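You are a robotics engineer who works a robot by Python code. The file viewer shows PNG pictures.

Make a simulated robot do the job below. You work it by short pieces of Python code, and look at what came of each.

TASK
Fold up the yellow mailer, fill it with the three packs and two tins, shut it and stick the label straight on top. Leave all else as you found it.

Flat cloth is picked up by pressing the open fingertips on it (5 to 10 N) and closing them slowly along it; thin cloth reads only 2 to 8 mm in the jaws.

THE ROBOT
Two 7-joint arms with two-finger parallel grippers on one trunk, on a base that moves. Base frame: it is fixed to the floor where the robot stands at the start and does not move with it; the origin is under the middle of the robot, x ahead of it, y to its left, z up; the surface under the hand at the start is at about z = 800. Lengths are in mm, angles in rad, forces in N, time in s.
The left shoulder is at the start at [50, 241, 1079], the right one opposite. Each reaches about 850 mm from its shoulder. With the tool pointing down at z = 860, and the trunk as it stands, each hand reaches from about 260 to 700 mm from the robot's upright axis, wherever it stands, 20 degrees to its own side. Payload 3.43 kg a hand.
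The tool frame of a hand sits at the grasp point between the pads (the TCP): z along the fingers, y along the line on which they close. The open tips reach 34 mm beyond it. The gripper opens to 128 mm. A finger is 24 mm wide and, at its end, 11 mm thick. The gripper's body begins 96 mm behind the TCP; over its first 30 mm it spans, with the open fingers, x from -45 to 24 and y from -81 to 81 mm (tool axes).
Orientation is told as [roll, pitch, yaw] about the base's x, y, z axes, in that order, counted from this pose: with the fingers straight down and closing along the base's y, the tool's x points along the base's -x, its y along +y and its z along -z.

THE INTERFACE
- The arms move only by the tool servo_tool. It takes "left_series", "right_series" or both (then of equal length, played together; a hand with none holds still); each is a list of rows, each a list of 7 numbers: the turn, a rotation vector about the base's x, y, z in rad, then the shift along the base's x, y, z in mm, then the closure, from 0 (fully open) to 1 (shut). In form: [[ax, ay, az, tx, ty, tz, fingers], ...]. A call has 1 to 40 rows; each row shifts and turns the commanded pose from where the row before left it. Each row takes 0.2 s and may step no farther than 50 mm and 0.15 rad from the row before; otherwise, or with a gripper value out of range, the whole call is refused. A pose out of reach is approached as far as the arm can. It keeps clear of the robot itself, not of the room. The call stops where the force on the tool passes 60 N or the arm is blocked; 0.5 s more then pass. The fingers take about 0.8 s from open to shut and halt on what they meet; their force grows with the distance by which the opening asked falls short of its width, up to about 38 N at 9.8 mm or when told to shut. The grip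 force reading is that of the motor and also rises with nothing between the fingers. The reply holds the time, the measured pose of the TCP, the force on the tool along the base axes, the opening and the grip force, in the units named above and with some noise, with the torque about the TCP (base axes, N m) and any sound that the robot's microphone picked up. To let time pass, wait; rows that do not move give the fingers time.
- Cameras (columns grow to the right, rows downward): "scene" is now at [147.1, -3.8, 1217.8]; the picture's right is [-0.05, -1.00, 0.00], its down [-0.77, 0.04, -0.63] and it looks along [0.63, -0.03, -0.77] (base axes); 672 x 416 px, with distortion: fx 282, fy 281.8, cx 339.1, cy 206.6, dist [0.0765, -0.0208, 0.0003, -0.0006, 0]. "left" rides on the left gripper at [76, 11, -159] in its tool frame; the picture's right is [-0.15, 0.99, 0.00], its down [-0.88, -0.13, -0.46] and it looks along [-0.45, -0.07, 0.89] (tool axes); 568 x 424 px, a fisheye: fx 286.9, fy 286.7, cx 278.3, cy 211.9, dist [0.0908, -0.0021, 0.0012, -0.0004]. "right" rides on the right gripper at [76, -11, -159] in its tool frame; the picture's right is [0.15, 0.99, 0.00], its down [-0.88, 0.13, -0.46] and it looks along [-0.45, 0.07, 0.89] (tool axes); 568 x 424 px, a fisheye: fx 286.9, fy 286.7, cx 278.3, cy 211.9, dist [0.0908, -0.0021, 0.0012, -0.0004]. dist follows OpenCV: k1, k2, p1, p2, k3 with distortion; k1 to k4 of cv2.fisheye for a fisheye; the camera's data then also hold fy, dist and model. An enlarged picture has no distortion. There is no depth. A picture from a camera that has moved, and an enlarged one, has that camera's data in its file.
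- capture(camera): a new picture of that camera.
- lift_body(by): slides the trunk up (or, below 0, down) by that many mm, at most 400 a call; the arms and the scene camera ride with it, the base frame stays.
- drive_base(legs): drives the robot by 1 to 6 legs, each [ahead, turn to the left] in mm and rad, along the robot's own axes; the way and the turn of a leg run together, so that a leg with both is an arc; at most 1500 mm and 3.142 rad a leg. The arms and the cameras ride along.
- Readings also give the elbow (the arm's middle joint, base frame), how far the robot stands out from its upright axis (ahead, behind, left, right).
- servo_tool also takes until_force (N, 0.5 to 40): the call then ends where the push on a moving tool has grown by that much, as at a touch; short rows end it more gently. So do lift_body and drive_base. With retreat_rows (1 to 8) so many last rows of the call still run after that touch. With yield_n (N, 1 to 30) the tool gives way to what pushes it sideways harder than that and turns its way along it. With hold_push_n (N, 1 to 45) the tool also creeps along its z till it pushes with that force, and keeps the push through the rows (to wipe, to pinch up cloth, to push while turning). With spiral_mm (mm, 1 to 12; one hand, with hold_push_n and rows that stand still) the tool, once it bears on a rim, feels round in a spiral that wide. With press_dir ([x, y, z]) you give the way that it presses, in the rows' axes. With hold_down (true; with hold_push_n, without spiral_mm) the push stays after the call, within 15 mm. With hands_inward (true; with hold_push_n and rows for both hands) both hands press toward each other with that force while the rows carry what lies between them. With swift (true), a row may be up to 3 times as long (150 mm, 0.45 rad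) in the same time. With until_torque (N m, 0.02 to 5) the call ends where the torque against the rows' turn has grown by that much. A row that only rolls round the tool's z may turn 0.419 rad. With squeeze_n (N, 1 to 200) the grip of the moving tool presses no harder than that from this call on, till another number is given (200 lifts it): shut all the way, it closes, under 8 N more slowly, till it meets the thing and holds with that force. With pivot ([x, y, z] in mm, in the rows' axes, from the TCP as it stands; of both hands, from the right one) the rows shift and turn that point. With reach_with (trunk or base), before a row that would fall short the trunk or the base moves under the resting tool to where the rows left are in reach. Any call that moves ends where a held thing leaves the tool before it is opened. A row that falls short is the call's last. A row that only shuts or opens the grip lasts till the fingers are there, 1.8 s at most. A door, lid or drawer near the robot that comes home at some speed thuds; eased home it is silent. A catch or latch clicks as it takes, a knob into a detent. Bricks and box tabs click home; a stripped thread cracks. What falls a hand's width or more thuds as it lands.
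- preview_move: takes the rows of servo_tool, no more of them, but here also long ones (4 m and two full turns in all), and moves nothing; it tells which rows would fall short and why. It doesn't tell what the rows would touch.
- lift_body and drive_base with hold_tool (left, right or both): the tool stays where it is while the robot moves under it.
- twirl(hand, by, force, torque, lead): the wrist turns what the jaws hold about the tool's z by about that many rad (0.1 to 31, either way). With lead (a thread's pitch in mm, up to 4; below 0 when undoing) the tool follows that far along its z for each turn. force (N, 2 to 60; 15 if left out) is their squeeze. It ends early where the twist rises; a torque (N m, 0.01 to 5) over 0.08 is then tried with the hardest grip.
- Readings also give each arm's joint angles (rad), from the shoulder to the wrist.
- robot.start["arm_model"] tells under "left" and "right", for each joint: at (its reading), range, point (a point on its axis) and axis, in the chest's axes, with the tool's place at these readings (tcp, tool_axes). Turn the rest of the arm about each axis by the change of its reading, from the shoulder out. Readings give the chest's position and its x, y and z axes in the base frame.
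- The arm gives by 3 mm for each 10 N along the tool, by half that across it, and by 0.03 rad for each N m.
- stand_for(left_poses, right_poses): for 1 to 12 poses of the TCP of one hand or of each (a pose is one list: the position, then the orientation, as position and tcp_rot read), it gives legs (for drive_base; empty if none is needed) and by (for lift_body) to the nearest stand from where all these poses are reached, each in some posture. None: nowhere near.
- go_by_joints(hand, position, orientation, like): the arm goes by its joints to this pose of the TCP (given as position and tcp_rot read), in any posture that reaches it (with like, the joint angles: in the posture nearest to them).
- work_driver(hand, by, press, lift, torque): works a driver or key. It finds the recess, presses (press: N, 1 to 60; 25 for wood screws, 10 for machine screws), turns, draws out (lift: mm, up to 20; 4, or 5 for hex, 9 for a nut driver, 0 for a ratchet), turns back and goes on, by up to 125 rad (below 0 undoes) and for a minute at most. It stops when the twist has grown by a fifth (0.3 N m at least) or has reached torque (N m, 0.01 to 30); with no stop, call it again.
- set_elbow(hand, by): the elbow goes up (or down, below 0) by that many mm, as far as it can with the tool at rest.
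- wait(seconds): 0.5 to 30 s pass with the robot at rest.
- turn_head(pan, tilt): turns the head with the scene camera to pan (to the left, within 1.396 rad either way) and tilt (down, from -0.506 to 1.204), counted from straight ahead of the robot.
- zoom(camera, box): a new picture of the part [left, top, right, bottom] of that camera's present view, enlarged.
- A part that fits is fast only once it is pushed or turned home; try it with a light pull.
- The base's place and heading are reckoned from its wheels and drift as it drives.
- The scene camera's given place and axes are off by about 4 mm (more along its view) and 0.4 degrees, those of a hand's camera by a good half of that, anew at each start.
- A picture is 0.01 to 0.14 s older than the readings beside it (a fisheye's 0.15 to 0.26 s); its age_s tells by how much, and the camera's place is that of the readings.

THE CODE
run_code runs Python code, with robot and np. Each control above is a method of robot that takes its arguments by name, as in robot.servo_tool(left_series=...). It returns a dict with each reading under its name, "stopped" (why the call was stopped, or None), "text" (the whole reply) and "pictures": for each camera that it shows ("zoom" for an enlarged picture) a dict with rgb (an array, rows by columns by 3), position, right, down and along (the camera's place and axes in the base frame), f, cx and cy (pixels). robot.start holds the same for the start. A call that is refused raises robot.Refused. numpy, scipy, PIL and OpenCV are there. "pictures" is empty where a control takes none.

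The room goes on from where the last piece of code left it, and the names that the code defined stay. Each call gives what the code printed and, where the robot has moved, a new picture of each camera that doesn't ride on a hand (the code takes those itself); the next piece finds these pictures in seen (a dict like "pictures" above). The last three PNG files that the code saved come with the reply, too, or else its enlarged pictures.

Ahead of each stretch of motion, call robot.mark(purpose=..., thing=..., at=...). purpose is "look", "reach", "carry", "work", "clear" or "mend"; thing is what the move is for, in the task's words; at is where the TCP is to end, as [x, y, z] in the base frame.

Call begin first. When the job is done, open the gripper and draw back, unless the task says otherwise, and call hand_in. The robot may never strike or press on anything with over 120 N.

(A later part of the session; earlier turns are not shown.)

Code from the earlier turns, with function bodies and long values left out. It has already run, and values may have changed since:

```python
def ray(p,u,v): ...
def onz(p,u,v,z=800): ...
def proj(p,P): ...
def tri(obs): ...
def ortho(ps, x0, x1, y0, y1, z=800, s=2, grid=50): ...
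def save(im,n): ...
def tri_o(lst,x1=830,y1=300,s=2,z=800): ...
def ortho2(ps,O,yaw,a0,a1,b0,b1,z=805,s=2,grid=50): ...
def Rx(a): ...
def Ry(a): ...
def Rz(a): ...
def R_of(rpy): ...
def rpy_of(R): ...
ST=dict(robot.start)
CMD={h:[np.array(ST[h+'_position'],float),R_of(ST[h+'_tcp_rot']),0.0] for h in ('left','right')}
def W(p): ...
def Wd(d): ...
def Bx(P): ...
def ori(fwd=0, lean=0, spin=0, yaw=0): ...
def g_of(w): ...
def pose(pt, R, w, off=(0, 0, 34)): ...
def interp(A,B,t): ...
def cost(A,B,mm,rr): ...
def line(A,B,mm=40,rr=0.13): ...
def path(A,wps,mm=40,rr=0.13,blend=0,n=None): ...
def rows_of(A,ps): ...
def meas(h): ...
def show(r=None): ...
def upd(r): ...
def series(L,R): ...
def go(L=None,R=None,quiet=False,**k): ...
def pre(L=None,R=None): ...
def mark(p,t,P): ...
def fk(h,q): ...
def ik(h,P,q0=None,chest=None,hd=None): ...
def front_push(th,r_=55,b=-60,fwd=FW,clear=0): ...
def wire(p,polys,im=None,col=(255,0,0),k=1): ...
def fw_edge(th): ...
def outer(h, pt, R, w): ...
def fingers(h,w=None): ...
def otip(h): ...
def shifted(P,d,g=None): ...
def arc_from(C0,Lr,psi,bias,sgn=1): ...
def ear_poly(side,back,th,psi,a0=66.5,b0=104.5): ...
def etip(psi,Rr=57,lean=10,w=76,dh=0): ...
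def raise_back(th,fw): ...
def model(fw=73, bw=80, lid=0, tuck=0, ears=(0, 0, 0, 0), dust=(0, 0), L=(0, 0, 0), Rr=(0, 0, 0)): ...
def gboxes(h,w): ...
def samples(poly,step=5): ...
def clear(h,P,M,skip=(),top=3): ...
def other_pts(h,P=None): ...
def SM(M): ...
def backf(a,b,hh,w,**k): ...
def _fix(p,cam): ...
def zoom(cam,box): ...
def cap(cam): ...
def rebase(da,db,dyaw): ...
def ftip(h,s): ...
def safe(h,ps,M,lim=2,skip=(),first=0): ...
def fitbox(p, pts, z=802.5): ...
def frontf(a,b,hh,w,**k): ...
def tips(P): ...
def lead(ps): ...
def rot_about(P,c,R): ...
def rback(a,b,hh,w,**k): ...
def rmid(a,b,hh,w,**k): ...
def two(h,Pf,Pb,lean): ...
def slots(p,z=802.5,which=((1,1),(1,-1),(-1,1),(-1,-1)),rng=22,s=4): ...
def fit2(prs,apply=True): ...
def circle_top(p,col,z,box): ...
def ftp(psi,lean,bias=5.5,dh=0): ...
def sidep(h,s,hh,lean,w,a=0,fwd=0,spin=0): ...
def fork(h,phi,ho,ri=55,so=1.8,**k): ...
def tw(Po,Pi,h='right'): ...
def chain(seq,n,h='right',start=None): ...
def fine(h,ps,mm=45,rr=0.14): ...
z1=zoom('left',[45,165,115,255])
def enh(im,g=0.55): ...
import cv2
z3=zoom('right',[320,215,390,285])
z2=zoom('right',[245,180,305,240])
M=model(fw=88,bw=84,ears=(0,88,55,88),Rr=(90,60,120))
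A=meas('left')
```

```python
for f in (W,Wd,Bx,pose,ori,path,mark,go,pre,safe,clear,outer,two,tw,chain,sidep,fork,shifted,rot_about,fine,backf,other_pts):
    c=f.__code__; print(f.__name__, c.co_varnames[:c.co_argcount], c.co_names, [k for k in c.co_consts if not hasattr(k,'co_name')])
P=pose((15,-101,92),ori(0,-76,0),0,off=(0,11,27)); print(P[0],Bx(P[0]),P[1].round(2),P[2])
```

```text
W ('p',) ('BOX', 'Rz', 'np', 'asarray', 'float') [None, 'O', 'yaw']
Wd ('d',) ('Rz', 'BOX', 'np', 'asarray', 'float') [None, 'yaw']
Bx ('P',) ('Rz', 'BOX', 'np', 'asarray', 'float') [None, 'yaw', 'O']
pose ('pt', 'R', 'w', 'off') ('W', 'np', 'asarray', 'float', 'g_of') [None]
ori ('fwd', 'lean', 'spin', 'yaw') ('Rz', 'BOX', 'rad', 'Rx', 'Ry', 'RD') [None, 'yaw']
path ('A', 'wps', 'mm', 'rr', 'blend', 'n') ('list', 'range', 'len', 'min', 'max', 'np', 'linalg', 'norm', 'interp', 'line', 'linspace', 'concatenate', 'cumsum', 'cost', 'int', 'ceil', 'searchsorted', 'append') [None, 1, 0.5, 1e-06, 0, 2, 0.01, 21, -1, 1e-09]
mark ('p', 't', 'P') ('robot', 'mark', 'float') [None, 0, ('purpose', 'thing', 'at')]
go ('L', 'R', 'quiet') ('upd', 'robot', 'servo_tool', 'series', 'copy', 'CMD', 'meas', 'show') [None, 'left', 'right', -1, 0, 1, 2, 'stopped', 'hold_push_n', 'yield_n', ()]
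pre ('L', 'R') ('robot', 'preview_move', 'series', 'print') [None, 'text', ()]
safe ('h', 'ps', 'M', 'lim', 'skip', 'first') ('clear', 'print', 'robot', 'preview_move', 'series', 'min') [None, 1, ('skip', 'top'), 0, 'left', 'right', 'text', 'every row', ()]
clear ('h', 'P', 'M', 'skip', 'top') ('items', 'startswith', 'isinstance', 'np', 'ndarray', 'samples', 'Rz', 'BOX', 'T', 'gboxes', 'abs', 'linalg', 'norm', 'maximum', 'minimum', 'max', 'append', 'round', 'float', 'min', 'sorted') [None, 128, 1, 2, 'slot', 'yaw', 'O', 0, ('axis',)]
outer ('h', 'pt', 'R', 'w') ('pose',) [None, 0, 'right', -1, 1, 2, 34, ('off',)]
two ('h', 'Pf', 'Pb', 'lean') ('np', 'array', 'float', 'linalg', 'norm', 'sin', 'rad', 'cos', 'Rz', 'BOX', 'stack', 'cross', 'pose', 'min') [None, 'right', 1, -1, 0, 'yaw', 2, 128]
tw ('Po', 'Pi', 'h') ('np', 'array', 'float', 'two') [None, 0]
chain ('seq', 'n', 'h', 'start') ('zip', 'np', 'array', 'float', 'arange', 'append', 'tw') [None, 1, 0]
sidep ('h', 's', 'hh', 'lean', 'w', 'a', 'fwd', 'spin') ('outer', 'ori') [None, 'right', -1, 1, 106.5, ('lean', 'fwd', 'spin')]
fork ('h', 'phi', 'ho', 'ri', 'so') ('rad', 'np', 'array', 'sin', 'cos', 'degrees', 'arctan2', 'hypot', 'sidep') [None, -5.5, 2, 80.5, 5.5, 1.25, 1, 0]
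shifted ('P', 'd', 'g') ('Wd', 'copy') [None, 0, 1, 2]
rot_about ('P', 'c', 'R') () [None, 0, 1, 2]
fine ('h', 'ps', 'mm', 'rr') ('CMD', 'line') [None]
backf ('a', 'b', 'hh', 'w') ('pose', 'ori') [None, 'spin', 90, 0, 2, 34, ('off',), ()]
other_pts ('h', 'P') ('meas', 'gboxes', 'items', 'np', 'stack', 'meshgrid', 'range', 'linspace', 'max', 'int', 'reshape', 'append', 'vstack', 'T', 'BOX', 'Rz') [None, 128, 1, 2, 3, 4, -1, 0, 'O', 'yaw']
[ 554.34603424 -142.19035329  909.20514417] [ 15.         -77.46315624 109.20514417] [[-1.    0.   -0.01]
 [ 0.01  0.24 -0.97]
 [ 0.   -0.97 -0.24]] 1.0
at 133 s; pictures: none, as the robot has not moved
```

```python
A=meas('left')
P0=(A[0].copy(),A[1].copy(),g_of(14))
P1=pose((17,106,92),ori(5,-8,0),14)
P2=pose((15,20,118),ori(0,-50,0),0)
P3=pose((15,-101,92),ori(0,-78,0),0,off=(0,11,27))
ps=[P0]+path(P0,[P1,P2,P3],mm=40,rr=0.13,blend=25)
ps=fine('left',ps)
M=model(fw=88,bw=84,ears=(0,88,88,88),Rr=(90,60,120))
M['other']=other_pts('right')
print(len(ps))
for P in ps: print(tips(P),clear('left',P,M,skip=('be1',)))
pre(L=ps)
```

```text
13
[[19.0, 98.0, 11.0], [19.0, 112.0, 11.0]] [(5, 'base', 'tip-'), (5, 'o1', 'tip+'), (8, 'base', 'tip+')]
[[18.0, 99.0, 48.0], [18.0, 113.0, 47.0]] [(41, 'b', 'tip-'), (42, 'b', 'tip+'), (42, 'o1', 'tip+')]
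[[17.0, 96.0, 82.0], [17.0, 109.0, 80.0]] [(44, 'lid', 'plug'), (44, 'tuck', 'plug'), (45, 'b', 'tip+')]
[[17.0, 85.0, 94.0], [17.0, 96.0, 91.0]] [(42, 'tuck', 'plug'), (46, 'd1', 'tip+'), (46, 'lid', 'plug')]
[[16.0, 72.0, 101.0], [16.0, 81.0, 97.0]] [(42, 'tuck', 'plug'), (47, 'd1', 'tip+'), (47, 'lid', 'plug')]
[[16.0, 59.0, 105.0], [16.0, 65.0, 101.0]] [(41, 'tuck', 'plug'), (43, 'd1', 'plug'), (45, 'lid', 'plug')]
[[16.0, 46.0, 109.0], [16.0, 49.0, 106.0]] [(37, 'd1', 'plug'), (39, 'tuck', 'plug'), (42, 'lid', 'plug')]
[[15.0, 31.0, 113.0], [15.0, 33.0, 111.0]] [(30, 'd1', 'plug'), (37, 'tuck', 'plug'), (38, 'lid', 'plug')]
[[15.0, 14.0, 115.0], [15.0, 14.0, 114.0]] [(26, 'd1', 'plug'), (31, 'lid', 'plug'), (32, 'tuck', 'plug')]
[[15.0, -13.0, 113.0], [15.0, -13.0, 113.0]] [(24, 'd1', 'plug'), (25, 'lid', 'plug'), (27, 'tuck', 'plug')]
[[15.0, -46.0, 109.0], [15.0, -46.0, 109.0]] [(22, 'd1', 'plug'), (22, 'd1', 'wrist'), (22, 'lid', 'plug')]
[[15.0, -78.0, 105.0], [15.0, -78.0, 105.0]] [(19, 'd1', 'wrist'), (20, 'lid', 'plug'), (21, 'd1', 'plug')]
[[15.0, -110.0, 101.0], [15.0, -110.0, 101.0]] [(8, 'i-1', 'tip+'), (8, 'o-1', 'tip+'), (14, 'be-1', 'tip+')]
every row is in reach
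at 133 s; pictures: scene
```

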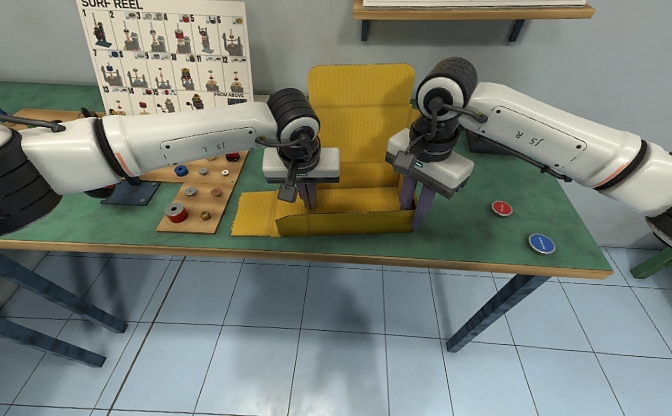

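```python
P2=pose((13,20,118),ori(0,-50,0),0)
P3=pose((12,-101,91),ori(0,-78,0),0,off=(0,11,27))
ps=fine('left',[P0]+path(P0,[P1,P2,P3],mm=40,rr=0.13,blend=25))
mark('reach','rim of the right inner wall of the mailer',P3)
go(L=ps)
pl=cap('left'); pr=cap('right'); save(pl['rgb'],'l.png'); save(pr['rgb'],'r.png')
z=zoom('scene',[340,130,480,250]); save(z['rgb'],'z.png')
```

```text
t 136.1 stopped: None
  left tip(box) [  11.  -111.1   99.9] dcmd [-0.8 -1.  -0.6] drot [-0.004 -0.005 -0.004] F(box) [0.1 0.3 0.3] M [0.0, 0.06, -0.02] w 0.0 gf 28.6
  right tip(box) [-59.5 -98.1  38. ] dcmd [1.6 0.5 4.1] drot [ 0.004 -0.005 -0.013] F(box) [-2.4  0.8 13.6] M [0.06, 0.01, 0.1] w 20.7 gf 4.7
  | left joints allow a turn about the tool's z of: [0.0, -6.283]
at 136 s; pictures: scene, l.png, r.png, z.png
```

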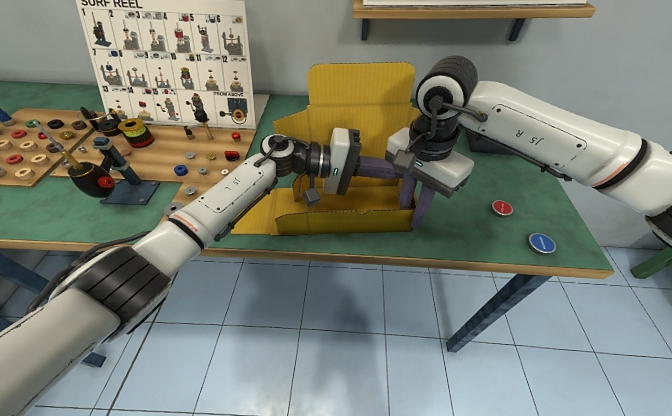

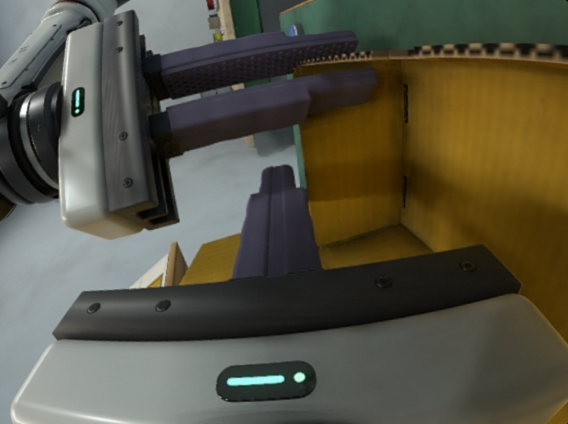

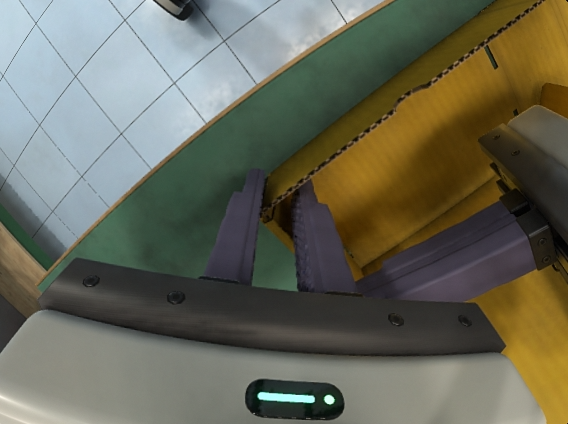

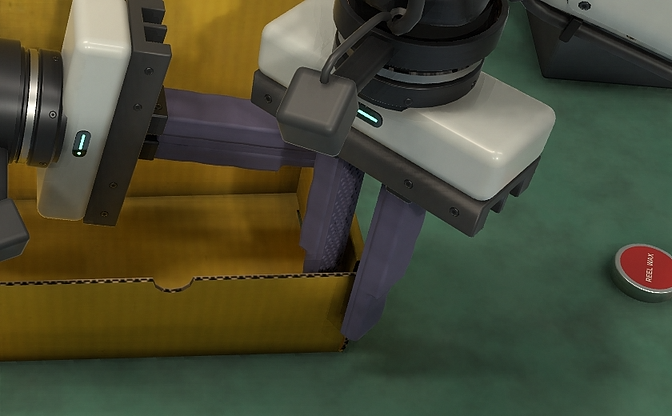

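```python
z0=zoom('left',[270,50,450,230]); save(enh(z0['rgb'],0.7),'z0.png')
ps=[shifted(CMD['left'],(0,0,-d)) for d in (4,8,11,14,17,20)]
mark('work','rim of the right inner wall of the mailer',ps[-1])
go(L=ps,until_force=12)
z=zoom('left',[270,50,450,230]); save(enh(z['rgb'],0.7),'z.png')
```

```text
t 138.1 stopped: stopped in row 6 (left hand): the force on the tool changed by as much as was asked; the commanded pose now lies on the row's line, as far along as the tool got
  left tip(box) [  13.4 -111.7   92.1] dcmd [0. 0. 0.] drot [0. 0. 0.] F(box) [-3.   0.4  4.9] M [-0.11, 0.09, -0.07] w 0.0 gf 28.3
  right tip(box) [-59.3 -96.7  39.2] dcmd [1.7 1.8 5.3] drot [ 0.006 -0.01  -0.011] F(box) [ 0.4 -0.3  2.5] M [0.15, -0.02, 0.08] w 20.5 gf 4.1
  | left joints allow a turn about the tool's z of: [0.0, -5.934]
  | stopped in row 6 (left hand): the force on the tool changed by as much as was asked; the commanded pose now lies on the row's line, as far along as the tool got
at 138 s; pictures: scene, z0.png, z.png
```

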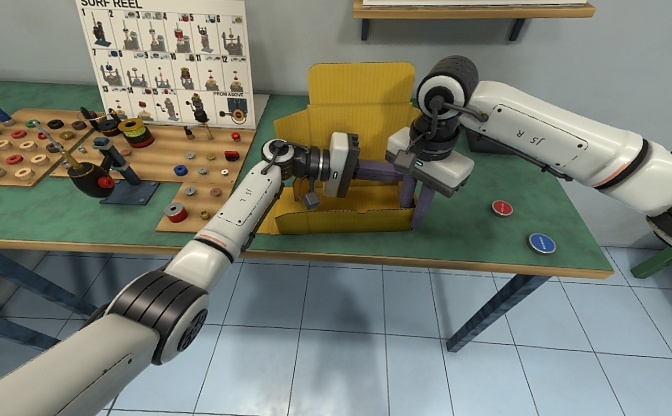

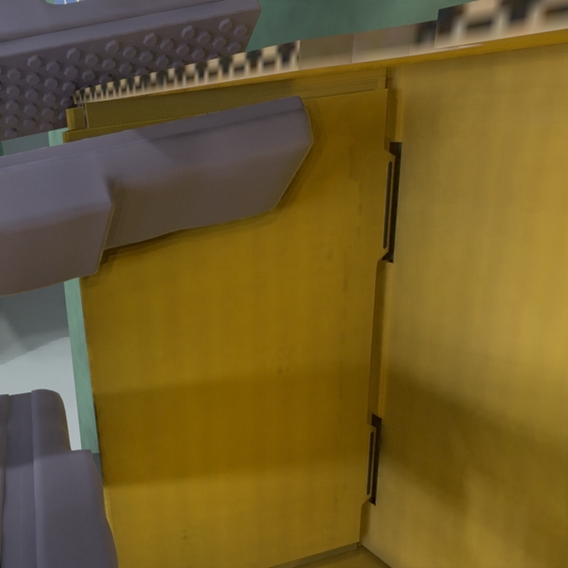

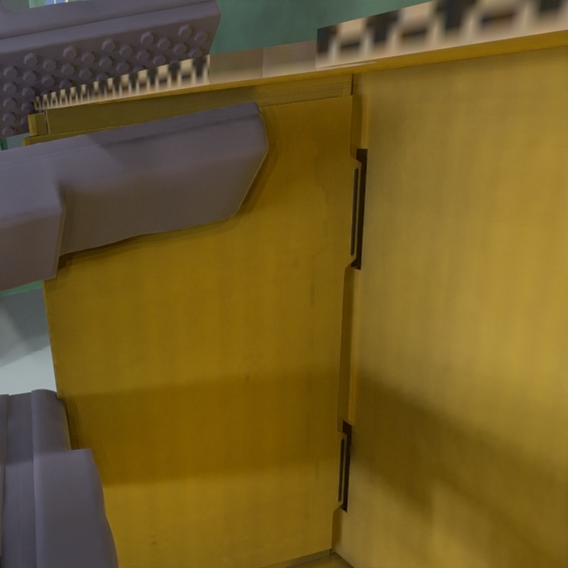

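```python
pl=cap('left'); save(cv2.resize(enh(pl['rgb'],0.7),None,fx=2,fy=2,interpolation=cv2.INTER_CUBIC),'l.png')
zb=zoom('left',[285,170,415,300]); save(cv2.resize(enh(zb['rgb'],0.6),None,fx=1.6,fy=1.6,interpolation=cv2.INTER_CUBIC),'zb.png')
zt=zoom('left',[350,70,430,150]); save(cv2.resize(enh(zt['rgb'],0.6),None,fx=1.6,fy=1.6,interpolation=cv2.INTER_CUBIC),'zt.png')
print(Bx(pl['position']))
```

```text
[-59.46655529  78.04246225 115.73422302]
at 138 s; pictures: l.png, zb.png, zt.png
```

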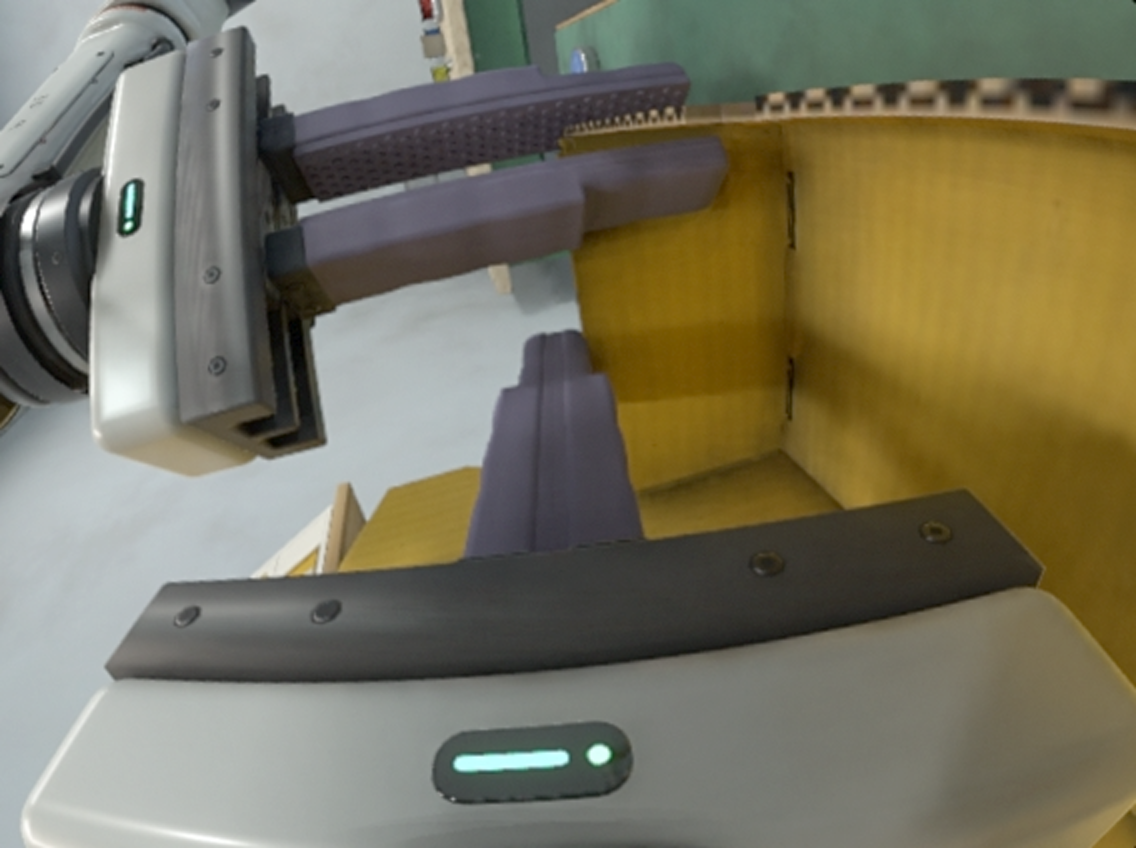

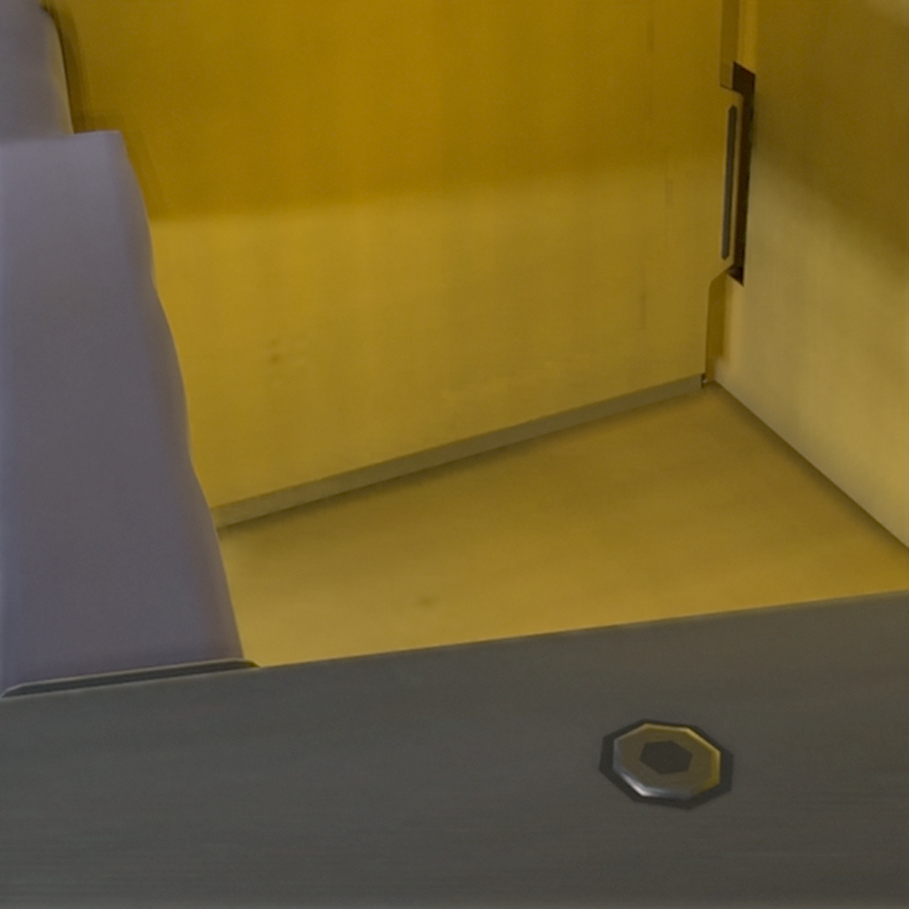

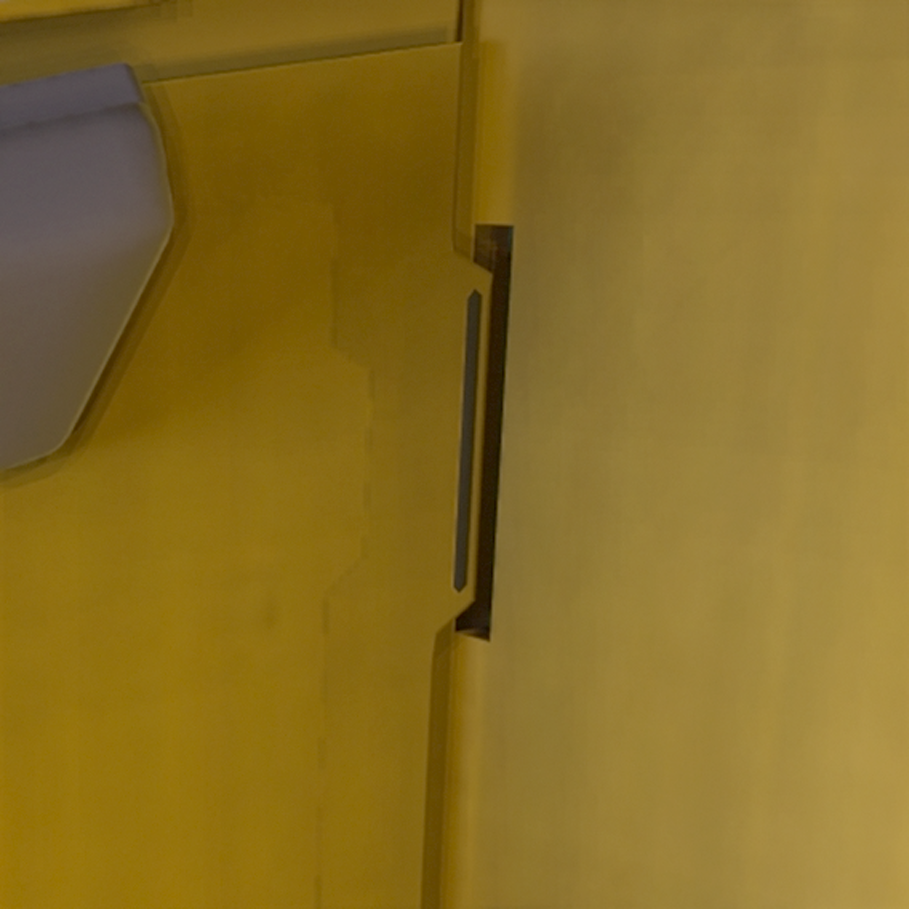

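```python
mark('work','rim of the right inner wall of the mailer',shifted(CMD['left'],(0,0,-3)))
go(L=[CMD['left']]*4,hold_push_n=25,press_dir=[0,0,-1])
z=zoom('left',[270,50,450,230]); save(enh(z['rgb'],0.7),'z.png')
zt=zoom('left',[350,70,430,150]); save(cv2.resize(enh(zt['rgb'],0.6),None,fx=1.6,fy=1.6,interpolation=cv2.INTER_CUBIC),'zt.png')
print(ST['text'])
```

```text
t 138.7 stopped: None
  left tip(box) [  12.5 -110.6   90.4] dcmd [0. 0. 0.] drot [0. 0. 0.] F(box) [-2.   1.7 12.8] M [-0.28, -0.09, -0.04] w 0.0 gf 27.8
  right tip(box) [-58.8 -96.5  38.8] dcmd [2.3 2.1 4.9] drot [ 0.005 -0.007 -0.01 ] F(box) [ 1.2 -0.1  1.8] M [0.07, -0.06, 0.02] w 20.0 gf 2.6
  | left hand out of reach, approached as far as the arm can: row 1 (row 1: joint 7 at its end (1 is at the shoulder); short by 0.0 mm and 0.0 rad)
  | left joints allow a turn about the tool's z of: [0.0, -5.934]
time: 138.7
left_position: [551.8, -141.9, 896.9]
left_tcp_rot: [-1.379, -0.001, -0.014]
left_force: [-2.0, 1.7, 12.8]
left_moment: [-0.28, -0.09, -0.04]
left_width: 0.0
left_gripper_force: 27.8
left_joint angles: [0.778, -0.087, -0.471, 0.871, -1.531, 1.185, -3.014]
left_elbow: [279.5, 206.8, 949.7]
left hand out of reach, approached as far as the arm can: row 1 (row 1: joint 7 at its end (1 is at the shoulder); short by 0.0 mm and 0.0 rad)
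right_position: [480.9, -159.6, 872.8]
right_tcp_rot: [-0.023, -0.001, -0.884]
right_force: [1.2, -0.1, 1.8]
right_moment: [0.07, -0.06, 0.02]
right_width: 20.0
right_gripper_force: 2.6
right_joint angles: [1.182, 0.569, -1.178, 1.641, -1.881, 1.78, -1.278]
right_elbow: [305.9, -389.6, 1056.6]
left joints allow a turn about the tool's z of: [0.0, -5.934]
trunk travel left (down, up): [-326.0, 75.0]
robot x, y, heading: [-1.0, -1.2, -0.003]
stands out: [599.0, 280.0, 296.0, 463.0]
chest position: [-1.6, -0.2, 1154.4]
chest axes: [[1.0, 0.0001, 0.0015], [-0.0001, 1.0, -0.0005], [-0.0015, 0.0005, 1.0]]
head pan, tilt: [-0.049, 0.883]
at 139 s; pictures: scene, z.png, zt.png
```

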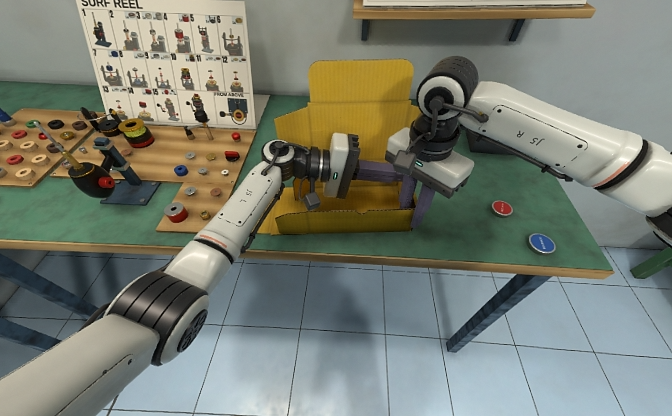

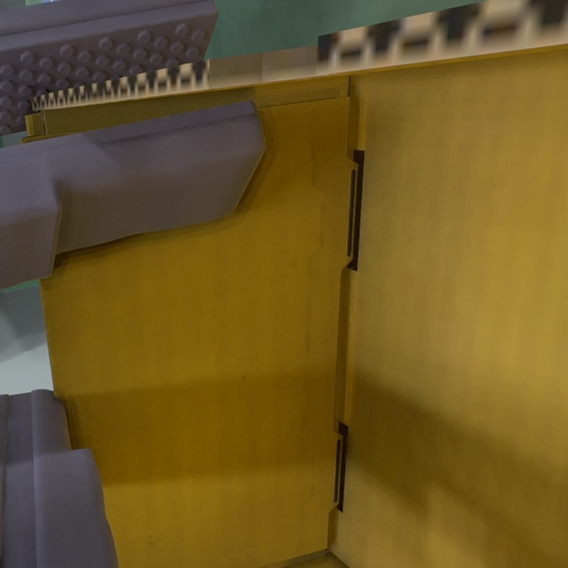

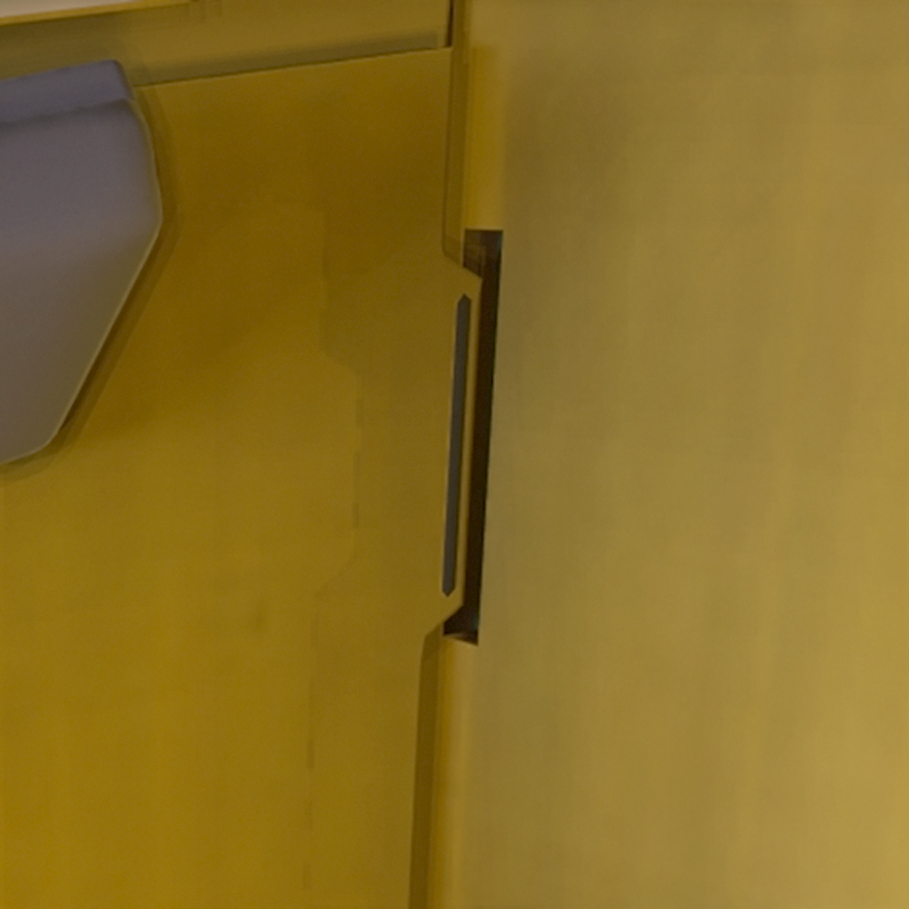

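```python
zt=zoom('left',[355,115,435,195]); save(cv2.resize(enh(zt['rgb'],0.5),None,fx=1.6,fy=1.6,interpolation=cv2.INTER_CUBIC),'zt.png')
zr=zoom('left',[262,45,322,105]); save(cv2.resize(enh(zr['rgb'],0.6),None,fx=1.6,fy=1.6,interpolation=cv2.INTER_CUBIC),'zr.png')
z2=zoom('right',[245,185,305,245]); save(cv2.resize(enh(z2['rgb']),None,fx=1.6,fy=1.6,interpolation=cv2.INTER_CUBIC),'z2.png')
```

```text
at 139 s; pictures: zt.png, zr.png, z2.png
```

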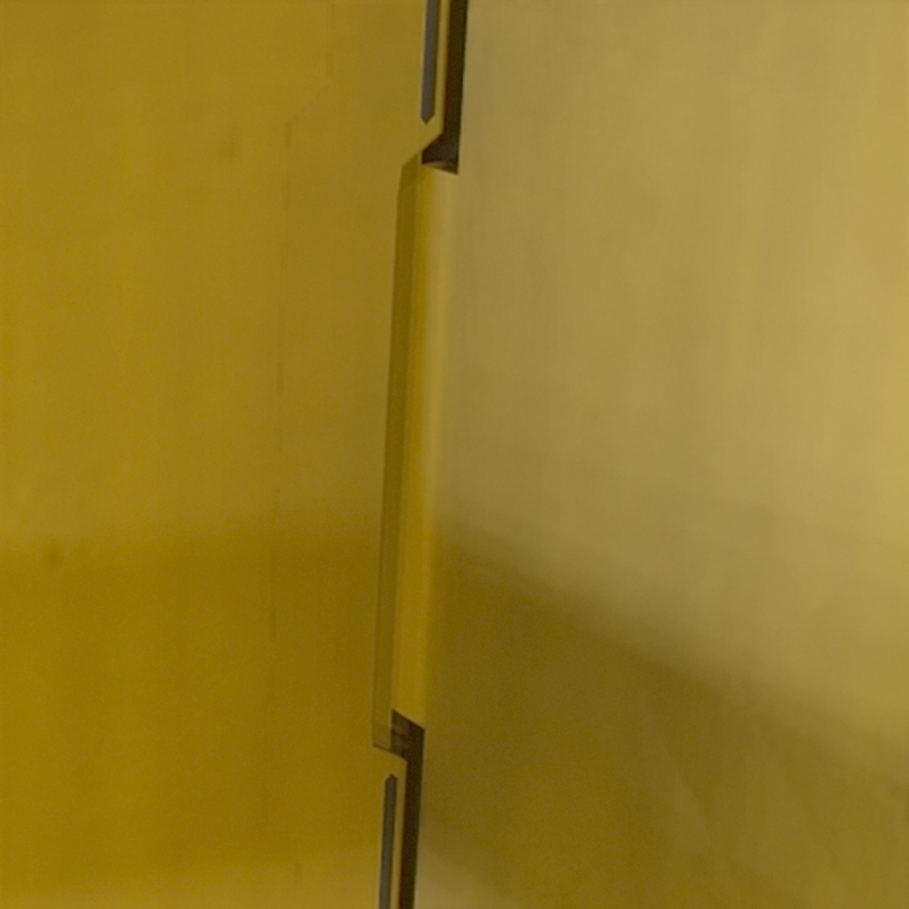

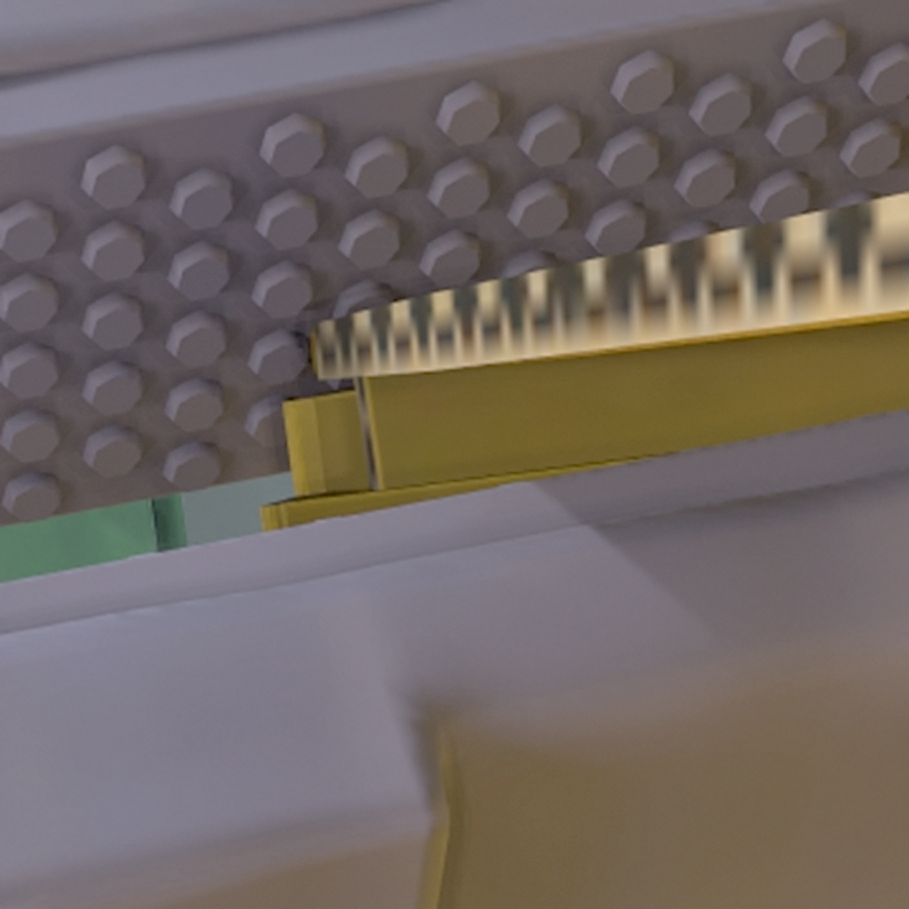

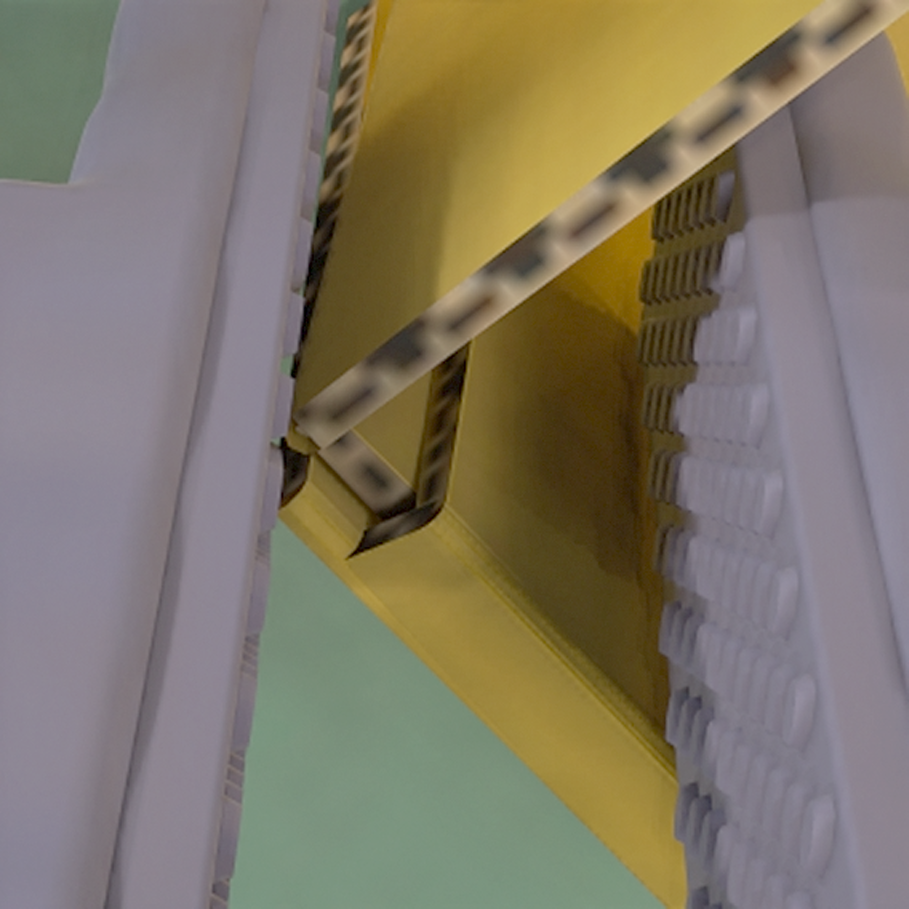

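```python
im=z3['rgb']; crop=im[200:360,160:320]
save(cv2.resize(enh(crop,0.6),None,fx=6,fy=6,interpolation=cv2.INTER_CUBIC),'c.png')
print(Bx(z3['position']),z3['f'])
for b in (-98.3,-99.3,-100.3,-101.3,-102.6):
    print(b,[np.round((np.array(proj(z3,W((a,b,2.5))))-[160,200])*6) for a in (30,48)])
print([np.round((np.array(proj(z3,W((40,-100,h))))-[160,200])*6) for h in (0,2.5,5.5)])
```

```text
[-115.67405344  -44.00456086  231.30044997] 2118.9
-98.3 [array([[194.,   4.]]), array([[688., 542.]])]
-99.3 [array([[155.,  30.]]), array([[649., 567.]])]
-100.3 [array([[117.,  56.]]), array([[610., 592.]])]
-101.3 [array([[78., 82.]]), array([[572., 616.]])]
-102.6 [array([[ 28., 116.]]), array([[522., 649.]])]
[array([[382., 283.]]), array([[405., 349.]]), array([[433., 429.]])]
at 139 s; pictures: c.png
```

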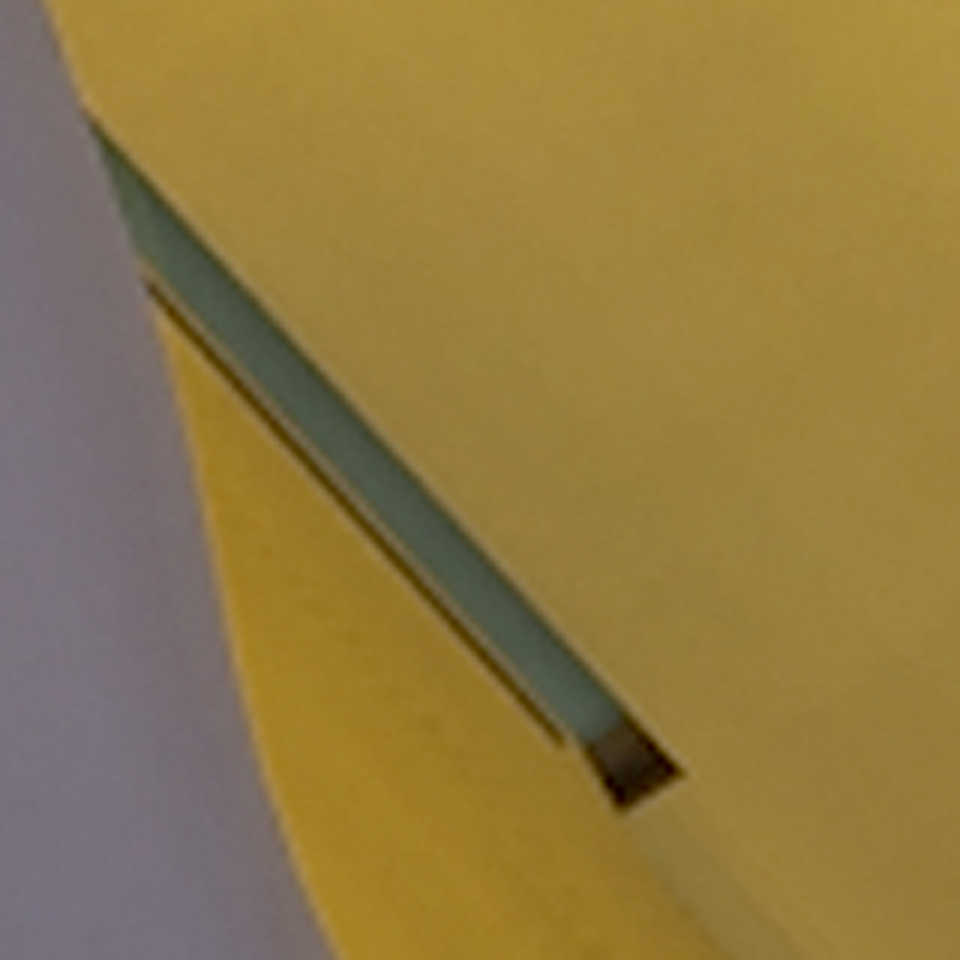

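```python
g=CMD['right'][2]; print(128*(1-g))
m=meas('right'); CMD['right']=(m[0],m[1],g)
ps=[shifted(CMD['right'],(0,0,-d)) for d in (8,16,24)]
mark('work','right inner wall of the mailer',ps[-1])
go(R=ps,until_force=12)
zt=zoom('left',[350,70,430,150]); save(cv2.resize(enh(zt['rgb'],0.6),None,fx=1.6,fy=1.6,interpolation=cv2.INTER_CUBIC),'zt.png')
```

```text
19.153589741873446
t 140.1 stopped: None
  left tip(box) [  12.7 -110.9   90.3] dcmd [ 0.1 -0.3 -0.2] drot [-0.002 -0.002  0.002] F(box) [-2.   1.8 11. ] M [-0.3, -0.08, -0.04] w 0.0 gf 28.4
  right tip(box) [-59.7 -97.7  16.6] dcmd [-1.1 -1.2  1.8] drot [ 0.001 -0.004 -0.005] F(box) [-1.7 -1.6  4.7] M [0.13, -0.16, 0.01] w 20.2 gf 3.6
  | right joints allow a turn about the tool's z of: [4.363, -1.745]
at 140 s; pictures: scene, zt.png
```

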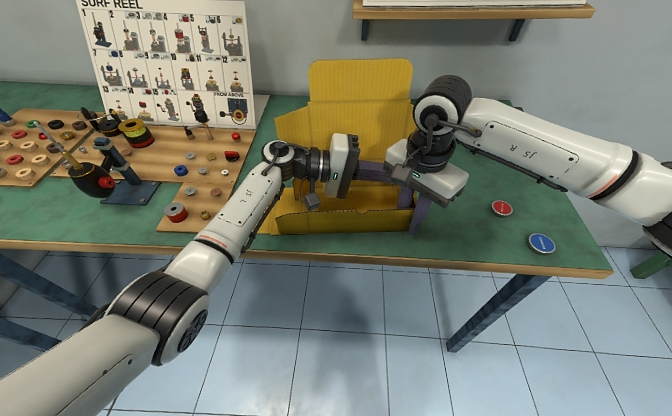

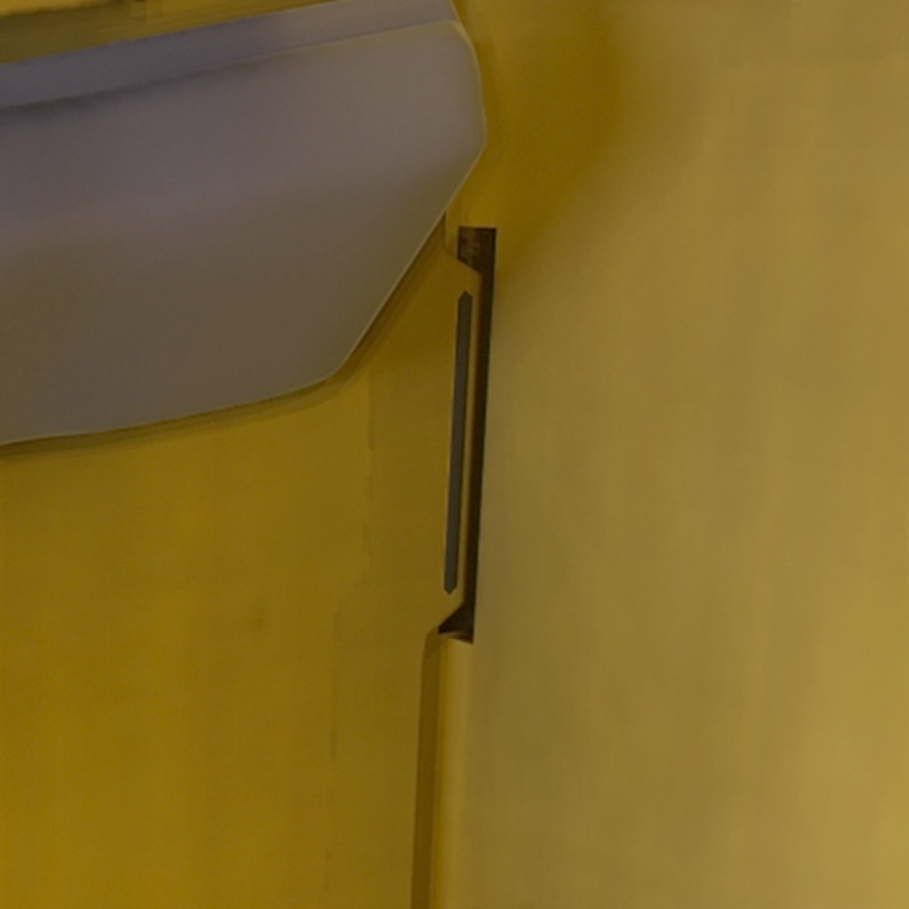

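```python
P=(CMD['right'][0],CMD['right'][1],g_of(15.5))
mark('work','right inner wall of the mailer',P)
go(R=[P])
zt=zoom('left',[350,70,430,150]); save(cv2.resize(enh(zt['rgb'],0.6),None,fx=1.6,fy=1.6,interpolation=cv2.INTER_CUBIC),'zt.png')
z2=zoom('right',[235,185,315,265]); save(cv2.resize(enh(z2['rgb']),None,fx=1.6,fy=1.6,interpolation=cv2.INTER_CUBIC),'z2.png')
```

```text
t 140.9 stopped: None
  left tip(box) [  12.7 -110.7   90.2] dcmd [ 0.1 -0.1 -0.3] drot [-0.002 -0.002  0.002] F(box) [-2.2  0.5 12. ] M [-0.26, -0.09, -0.03] w 0.0 gf 28.4
  right tip(box) [-59.4 -97.3  16.3] dcmd [-1.1 -1.2  1.5] drot [ 0.01  -0.012 -0.008] F(box) [ 0.3 -0.5  3.9] M [0.31, -0.47, -0.12] w 18.9 gf 13.0
  | right joints allow a turn about the tool's z of: [4.363, -1.745]
at 141 s; pictures: scene, zt.png, z2.png
```

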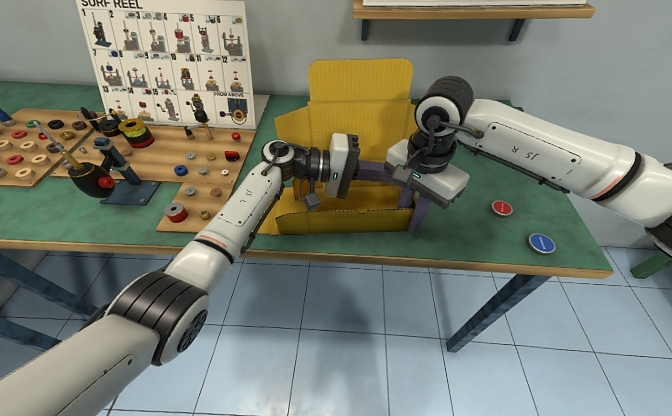

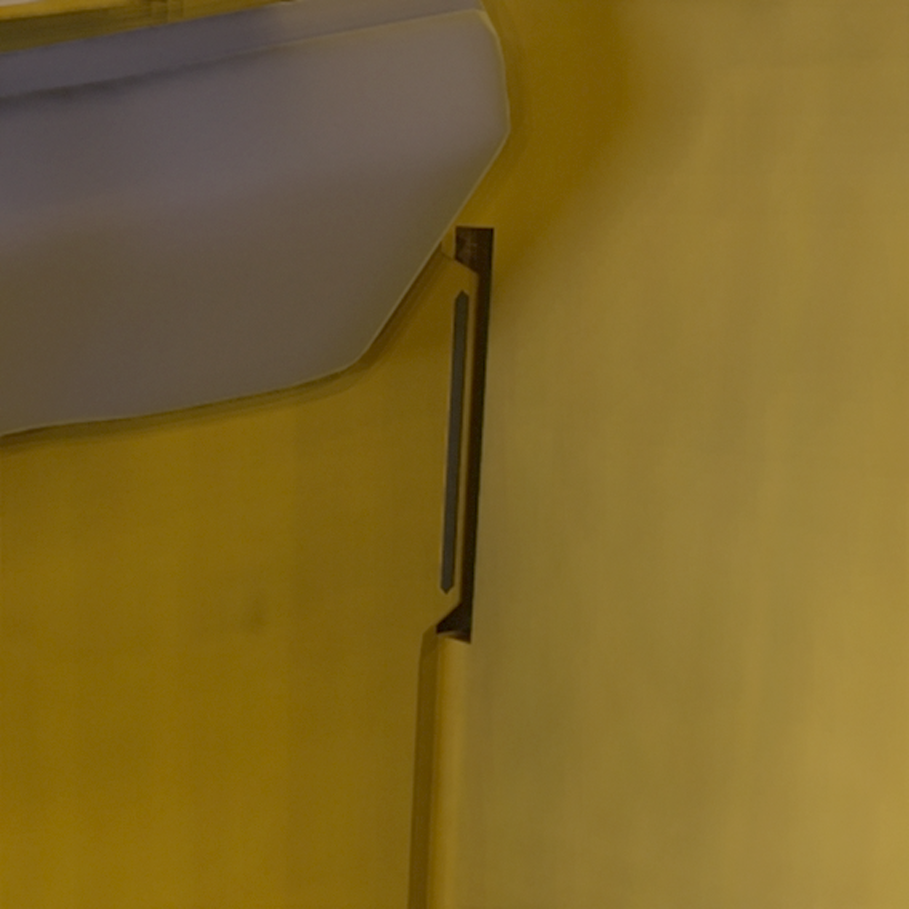

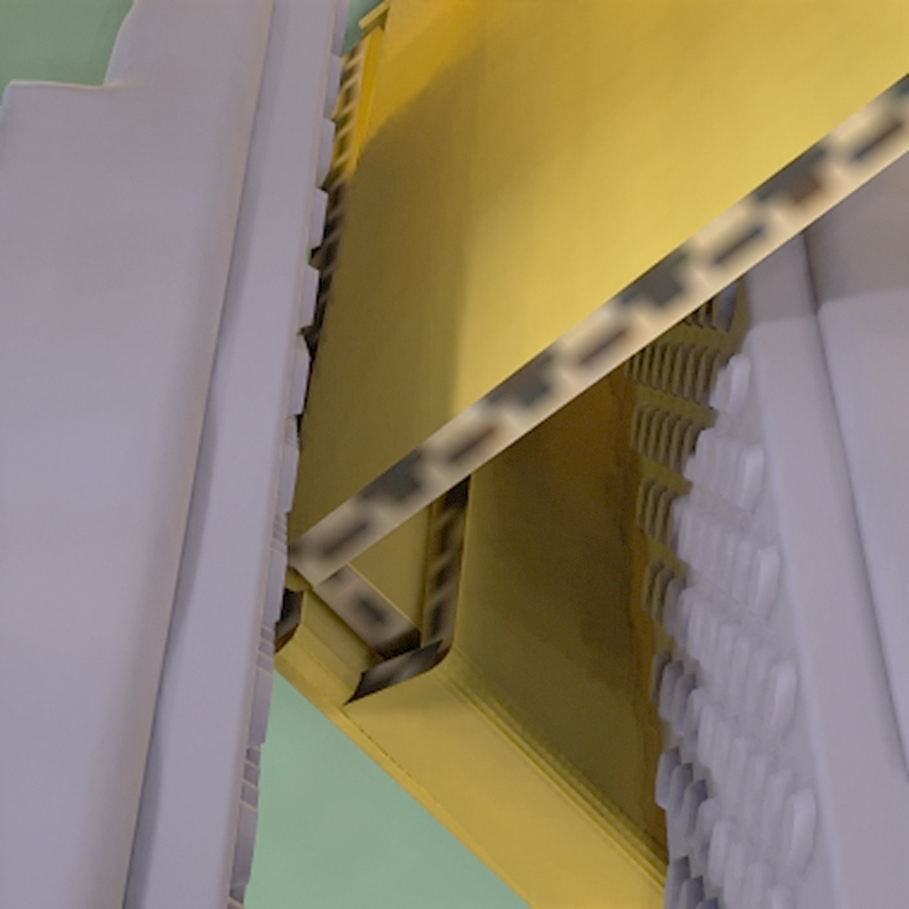

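```python
ps=[shifted(CMD['left'],(0,0,-d)) for d in (2,4,6,8,10)]
mark('work','rim of the right inner wall of the mailer',ps[-1])
go(L=ps,until_force=18)
zt=zoom('left',[350,70,430,150]); save(cv2.resize(enh(zt['rgb'],0.6),None,fx=1.6,fy=1.6,interpolation=cv2.INTER_CUBIC),'zt.png')
z2=zoom('right',[235,185,315,265]); save(cv2.resize(enh(z2['rgb']),None,fx=1.6,fy=1.6,interpolation=cv2.INTER_CUBIC),'z2.png')
```

```text
t 142.3 stopped: None
  left tip(box) [  12.6 -111.3   89.6] dcmd [-0.1 -0.7  9. ] drot [-0.006 -0.003  0.006] F(box) [-0.3  0.8 19.4] M [-0.47, -0.14, -0.04] w 0.0 gf 28.5
  right tip(box) [-59.4 -97.3  16.2] dcmd [-1.1 -1.2  1.4] drot [ 0.01  -0.012 -0.008] F(box) [ 0.9 -0.1  2.7] M [0.29, -0.35, -0.05] w 18.8 gf 12.8
  | left joints allow a turn about the tool's z of: [0.0, -5.934]
at 142 s; pictures: scene, zt.png, z2.png
```

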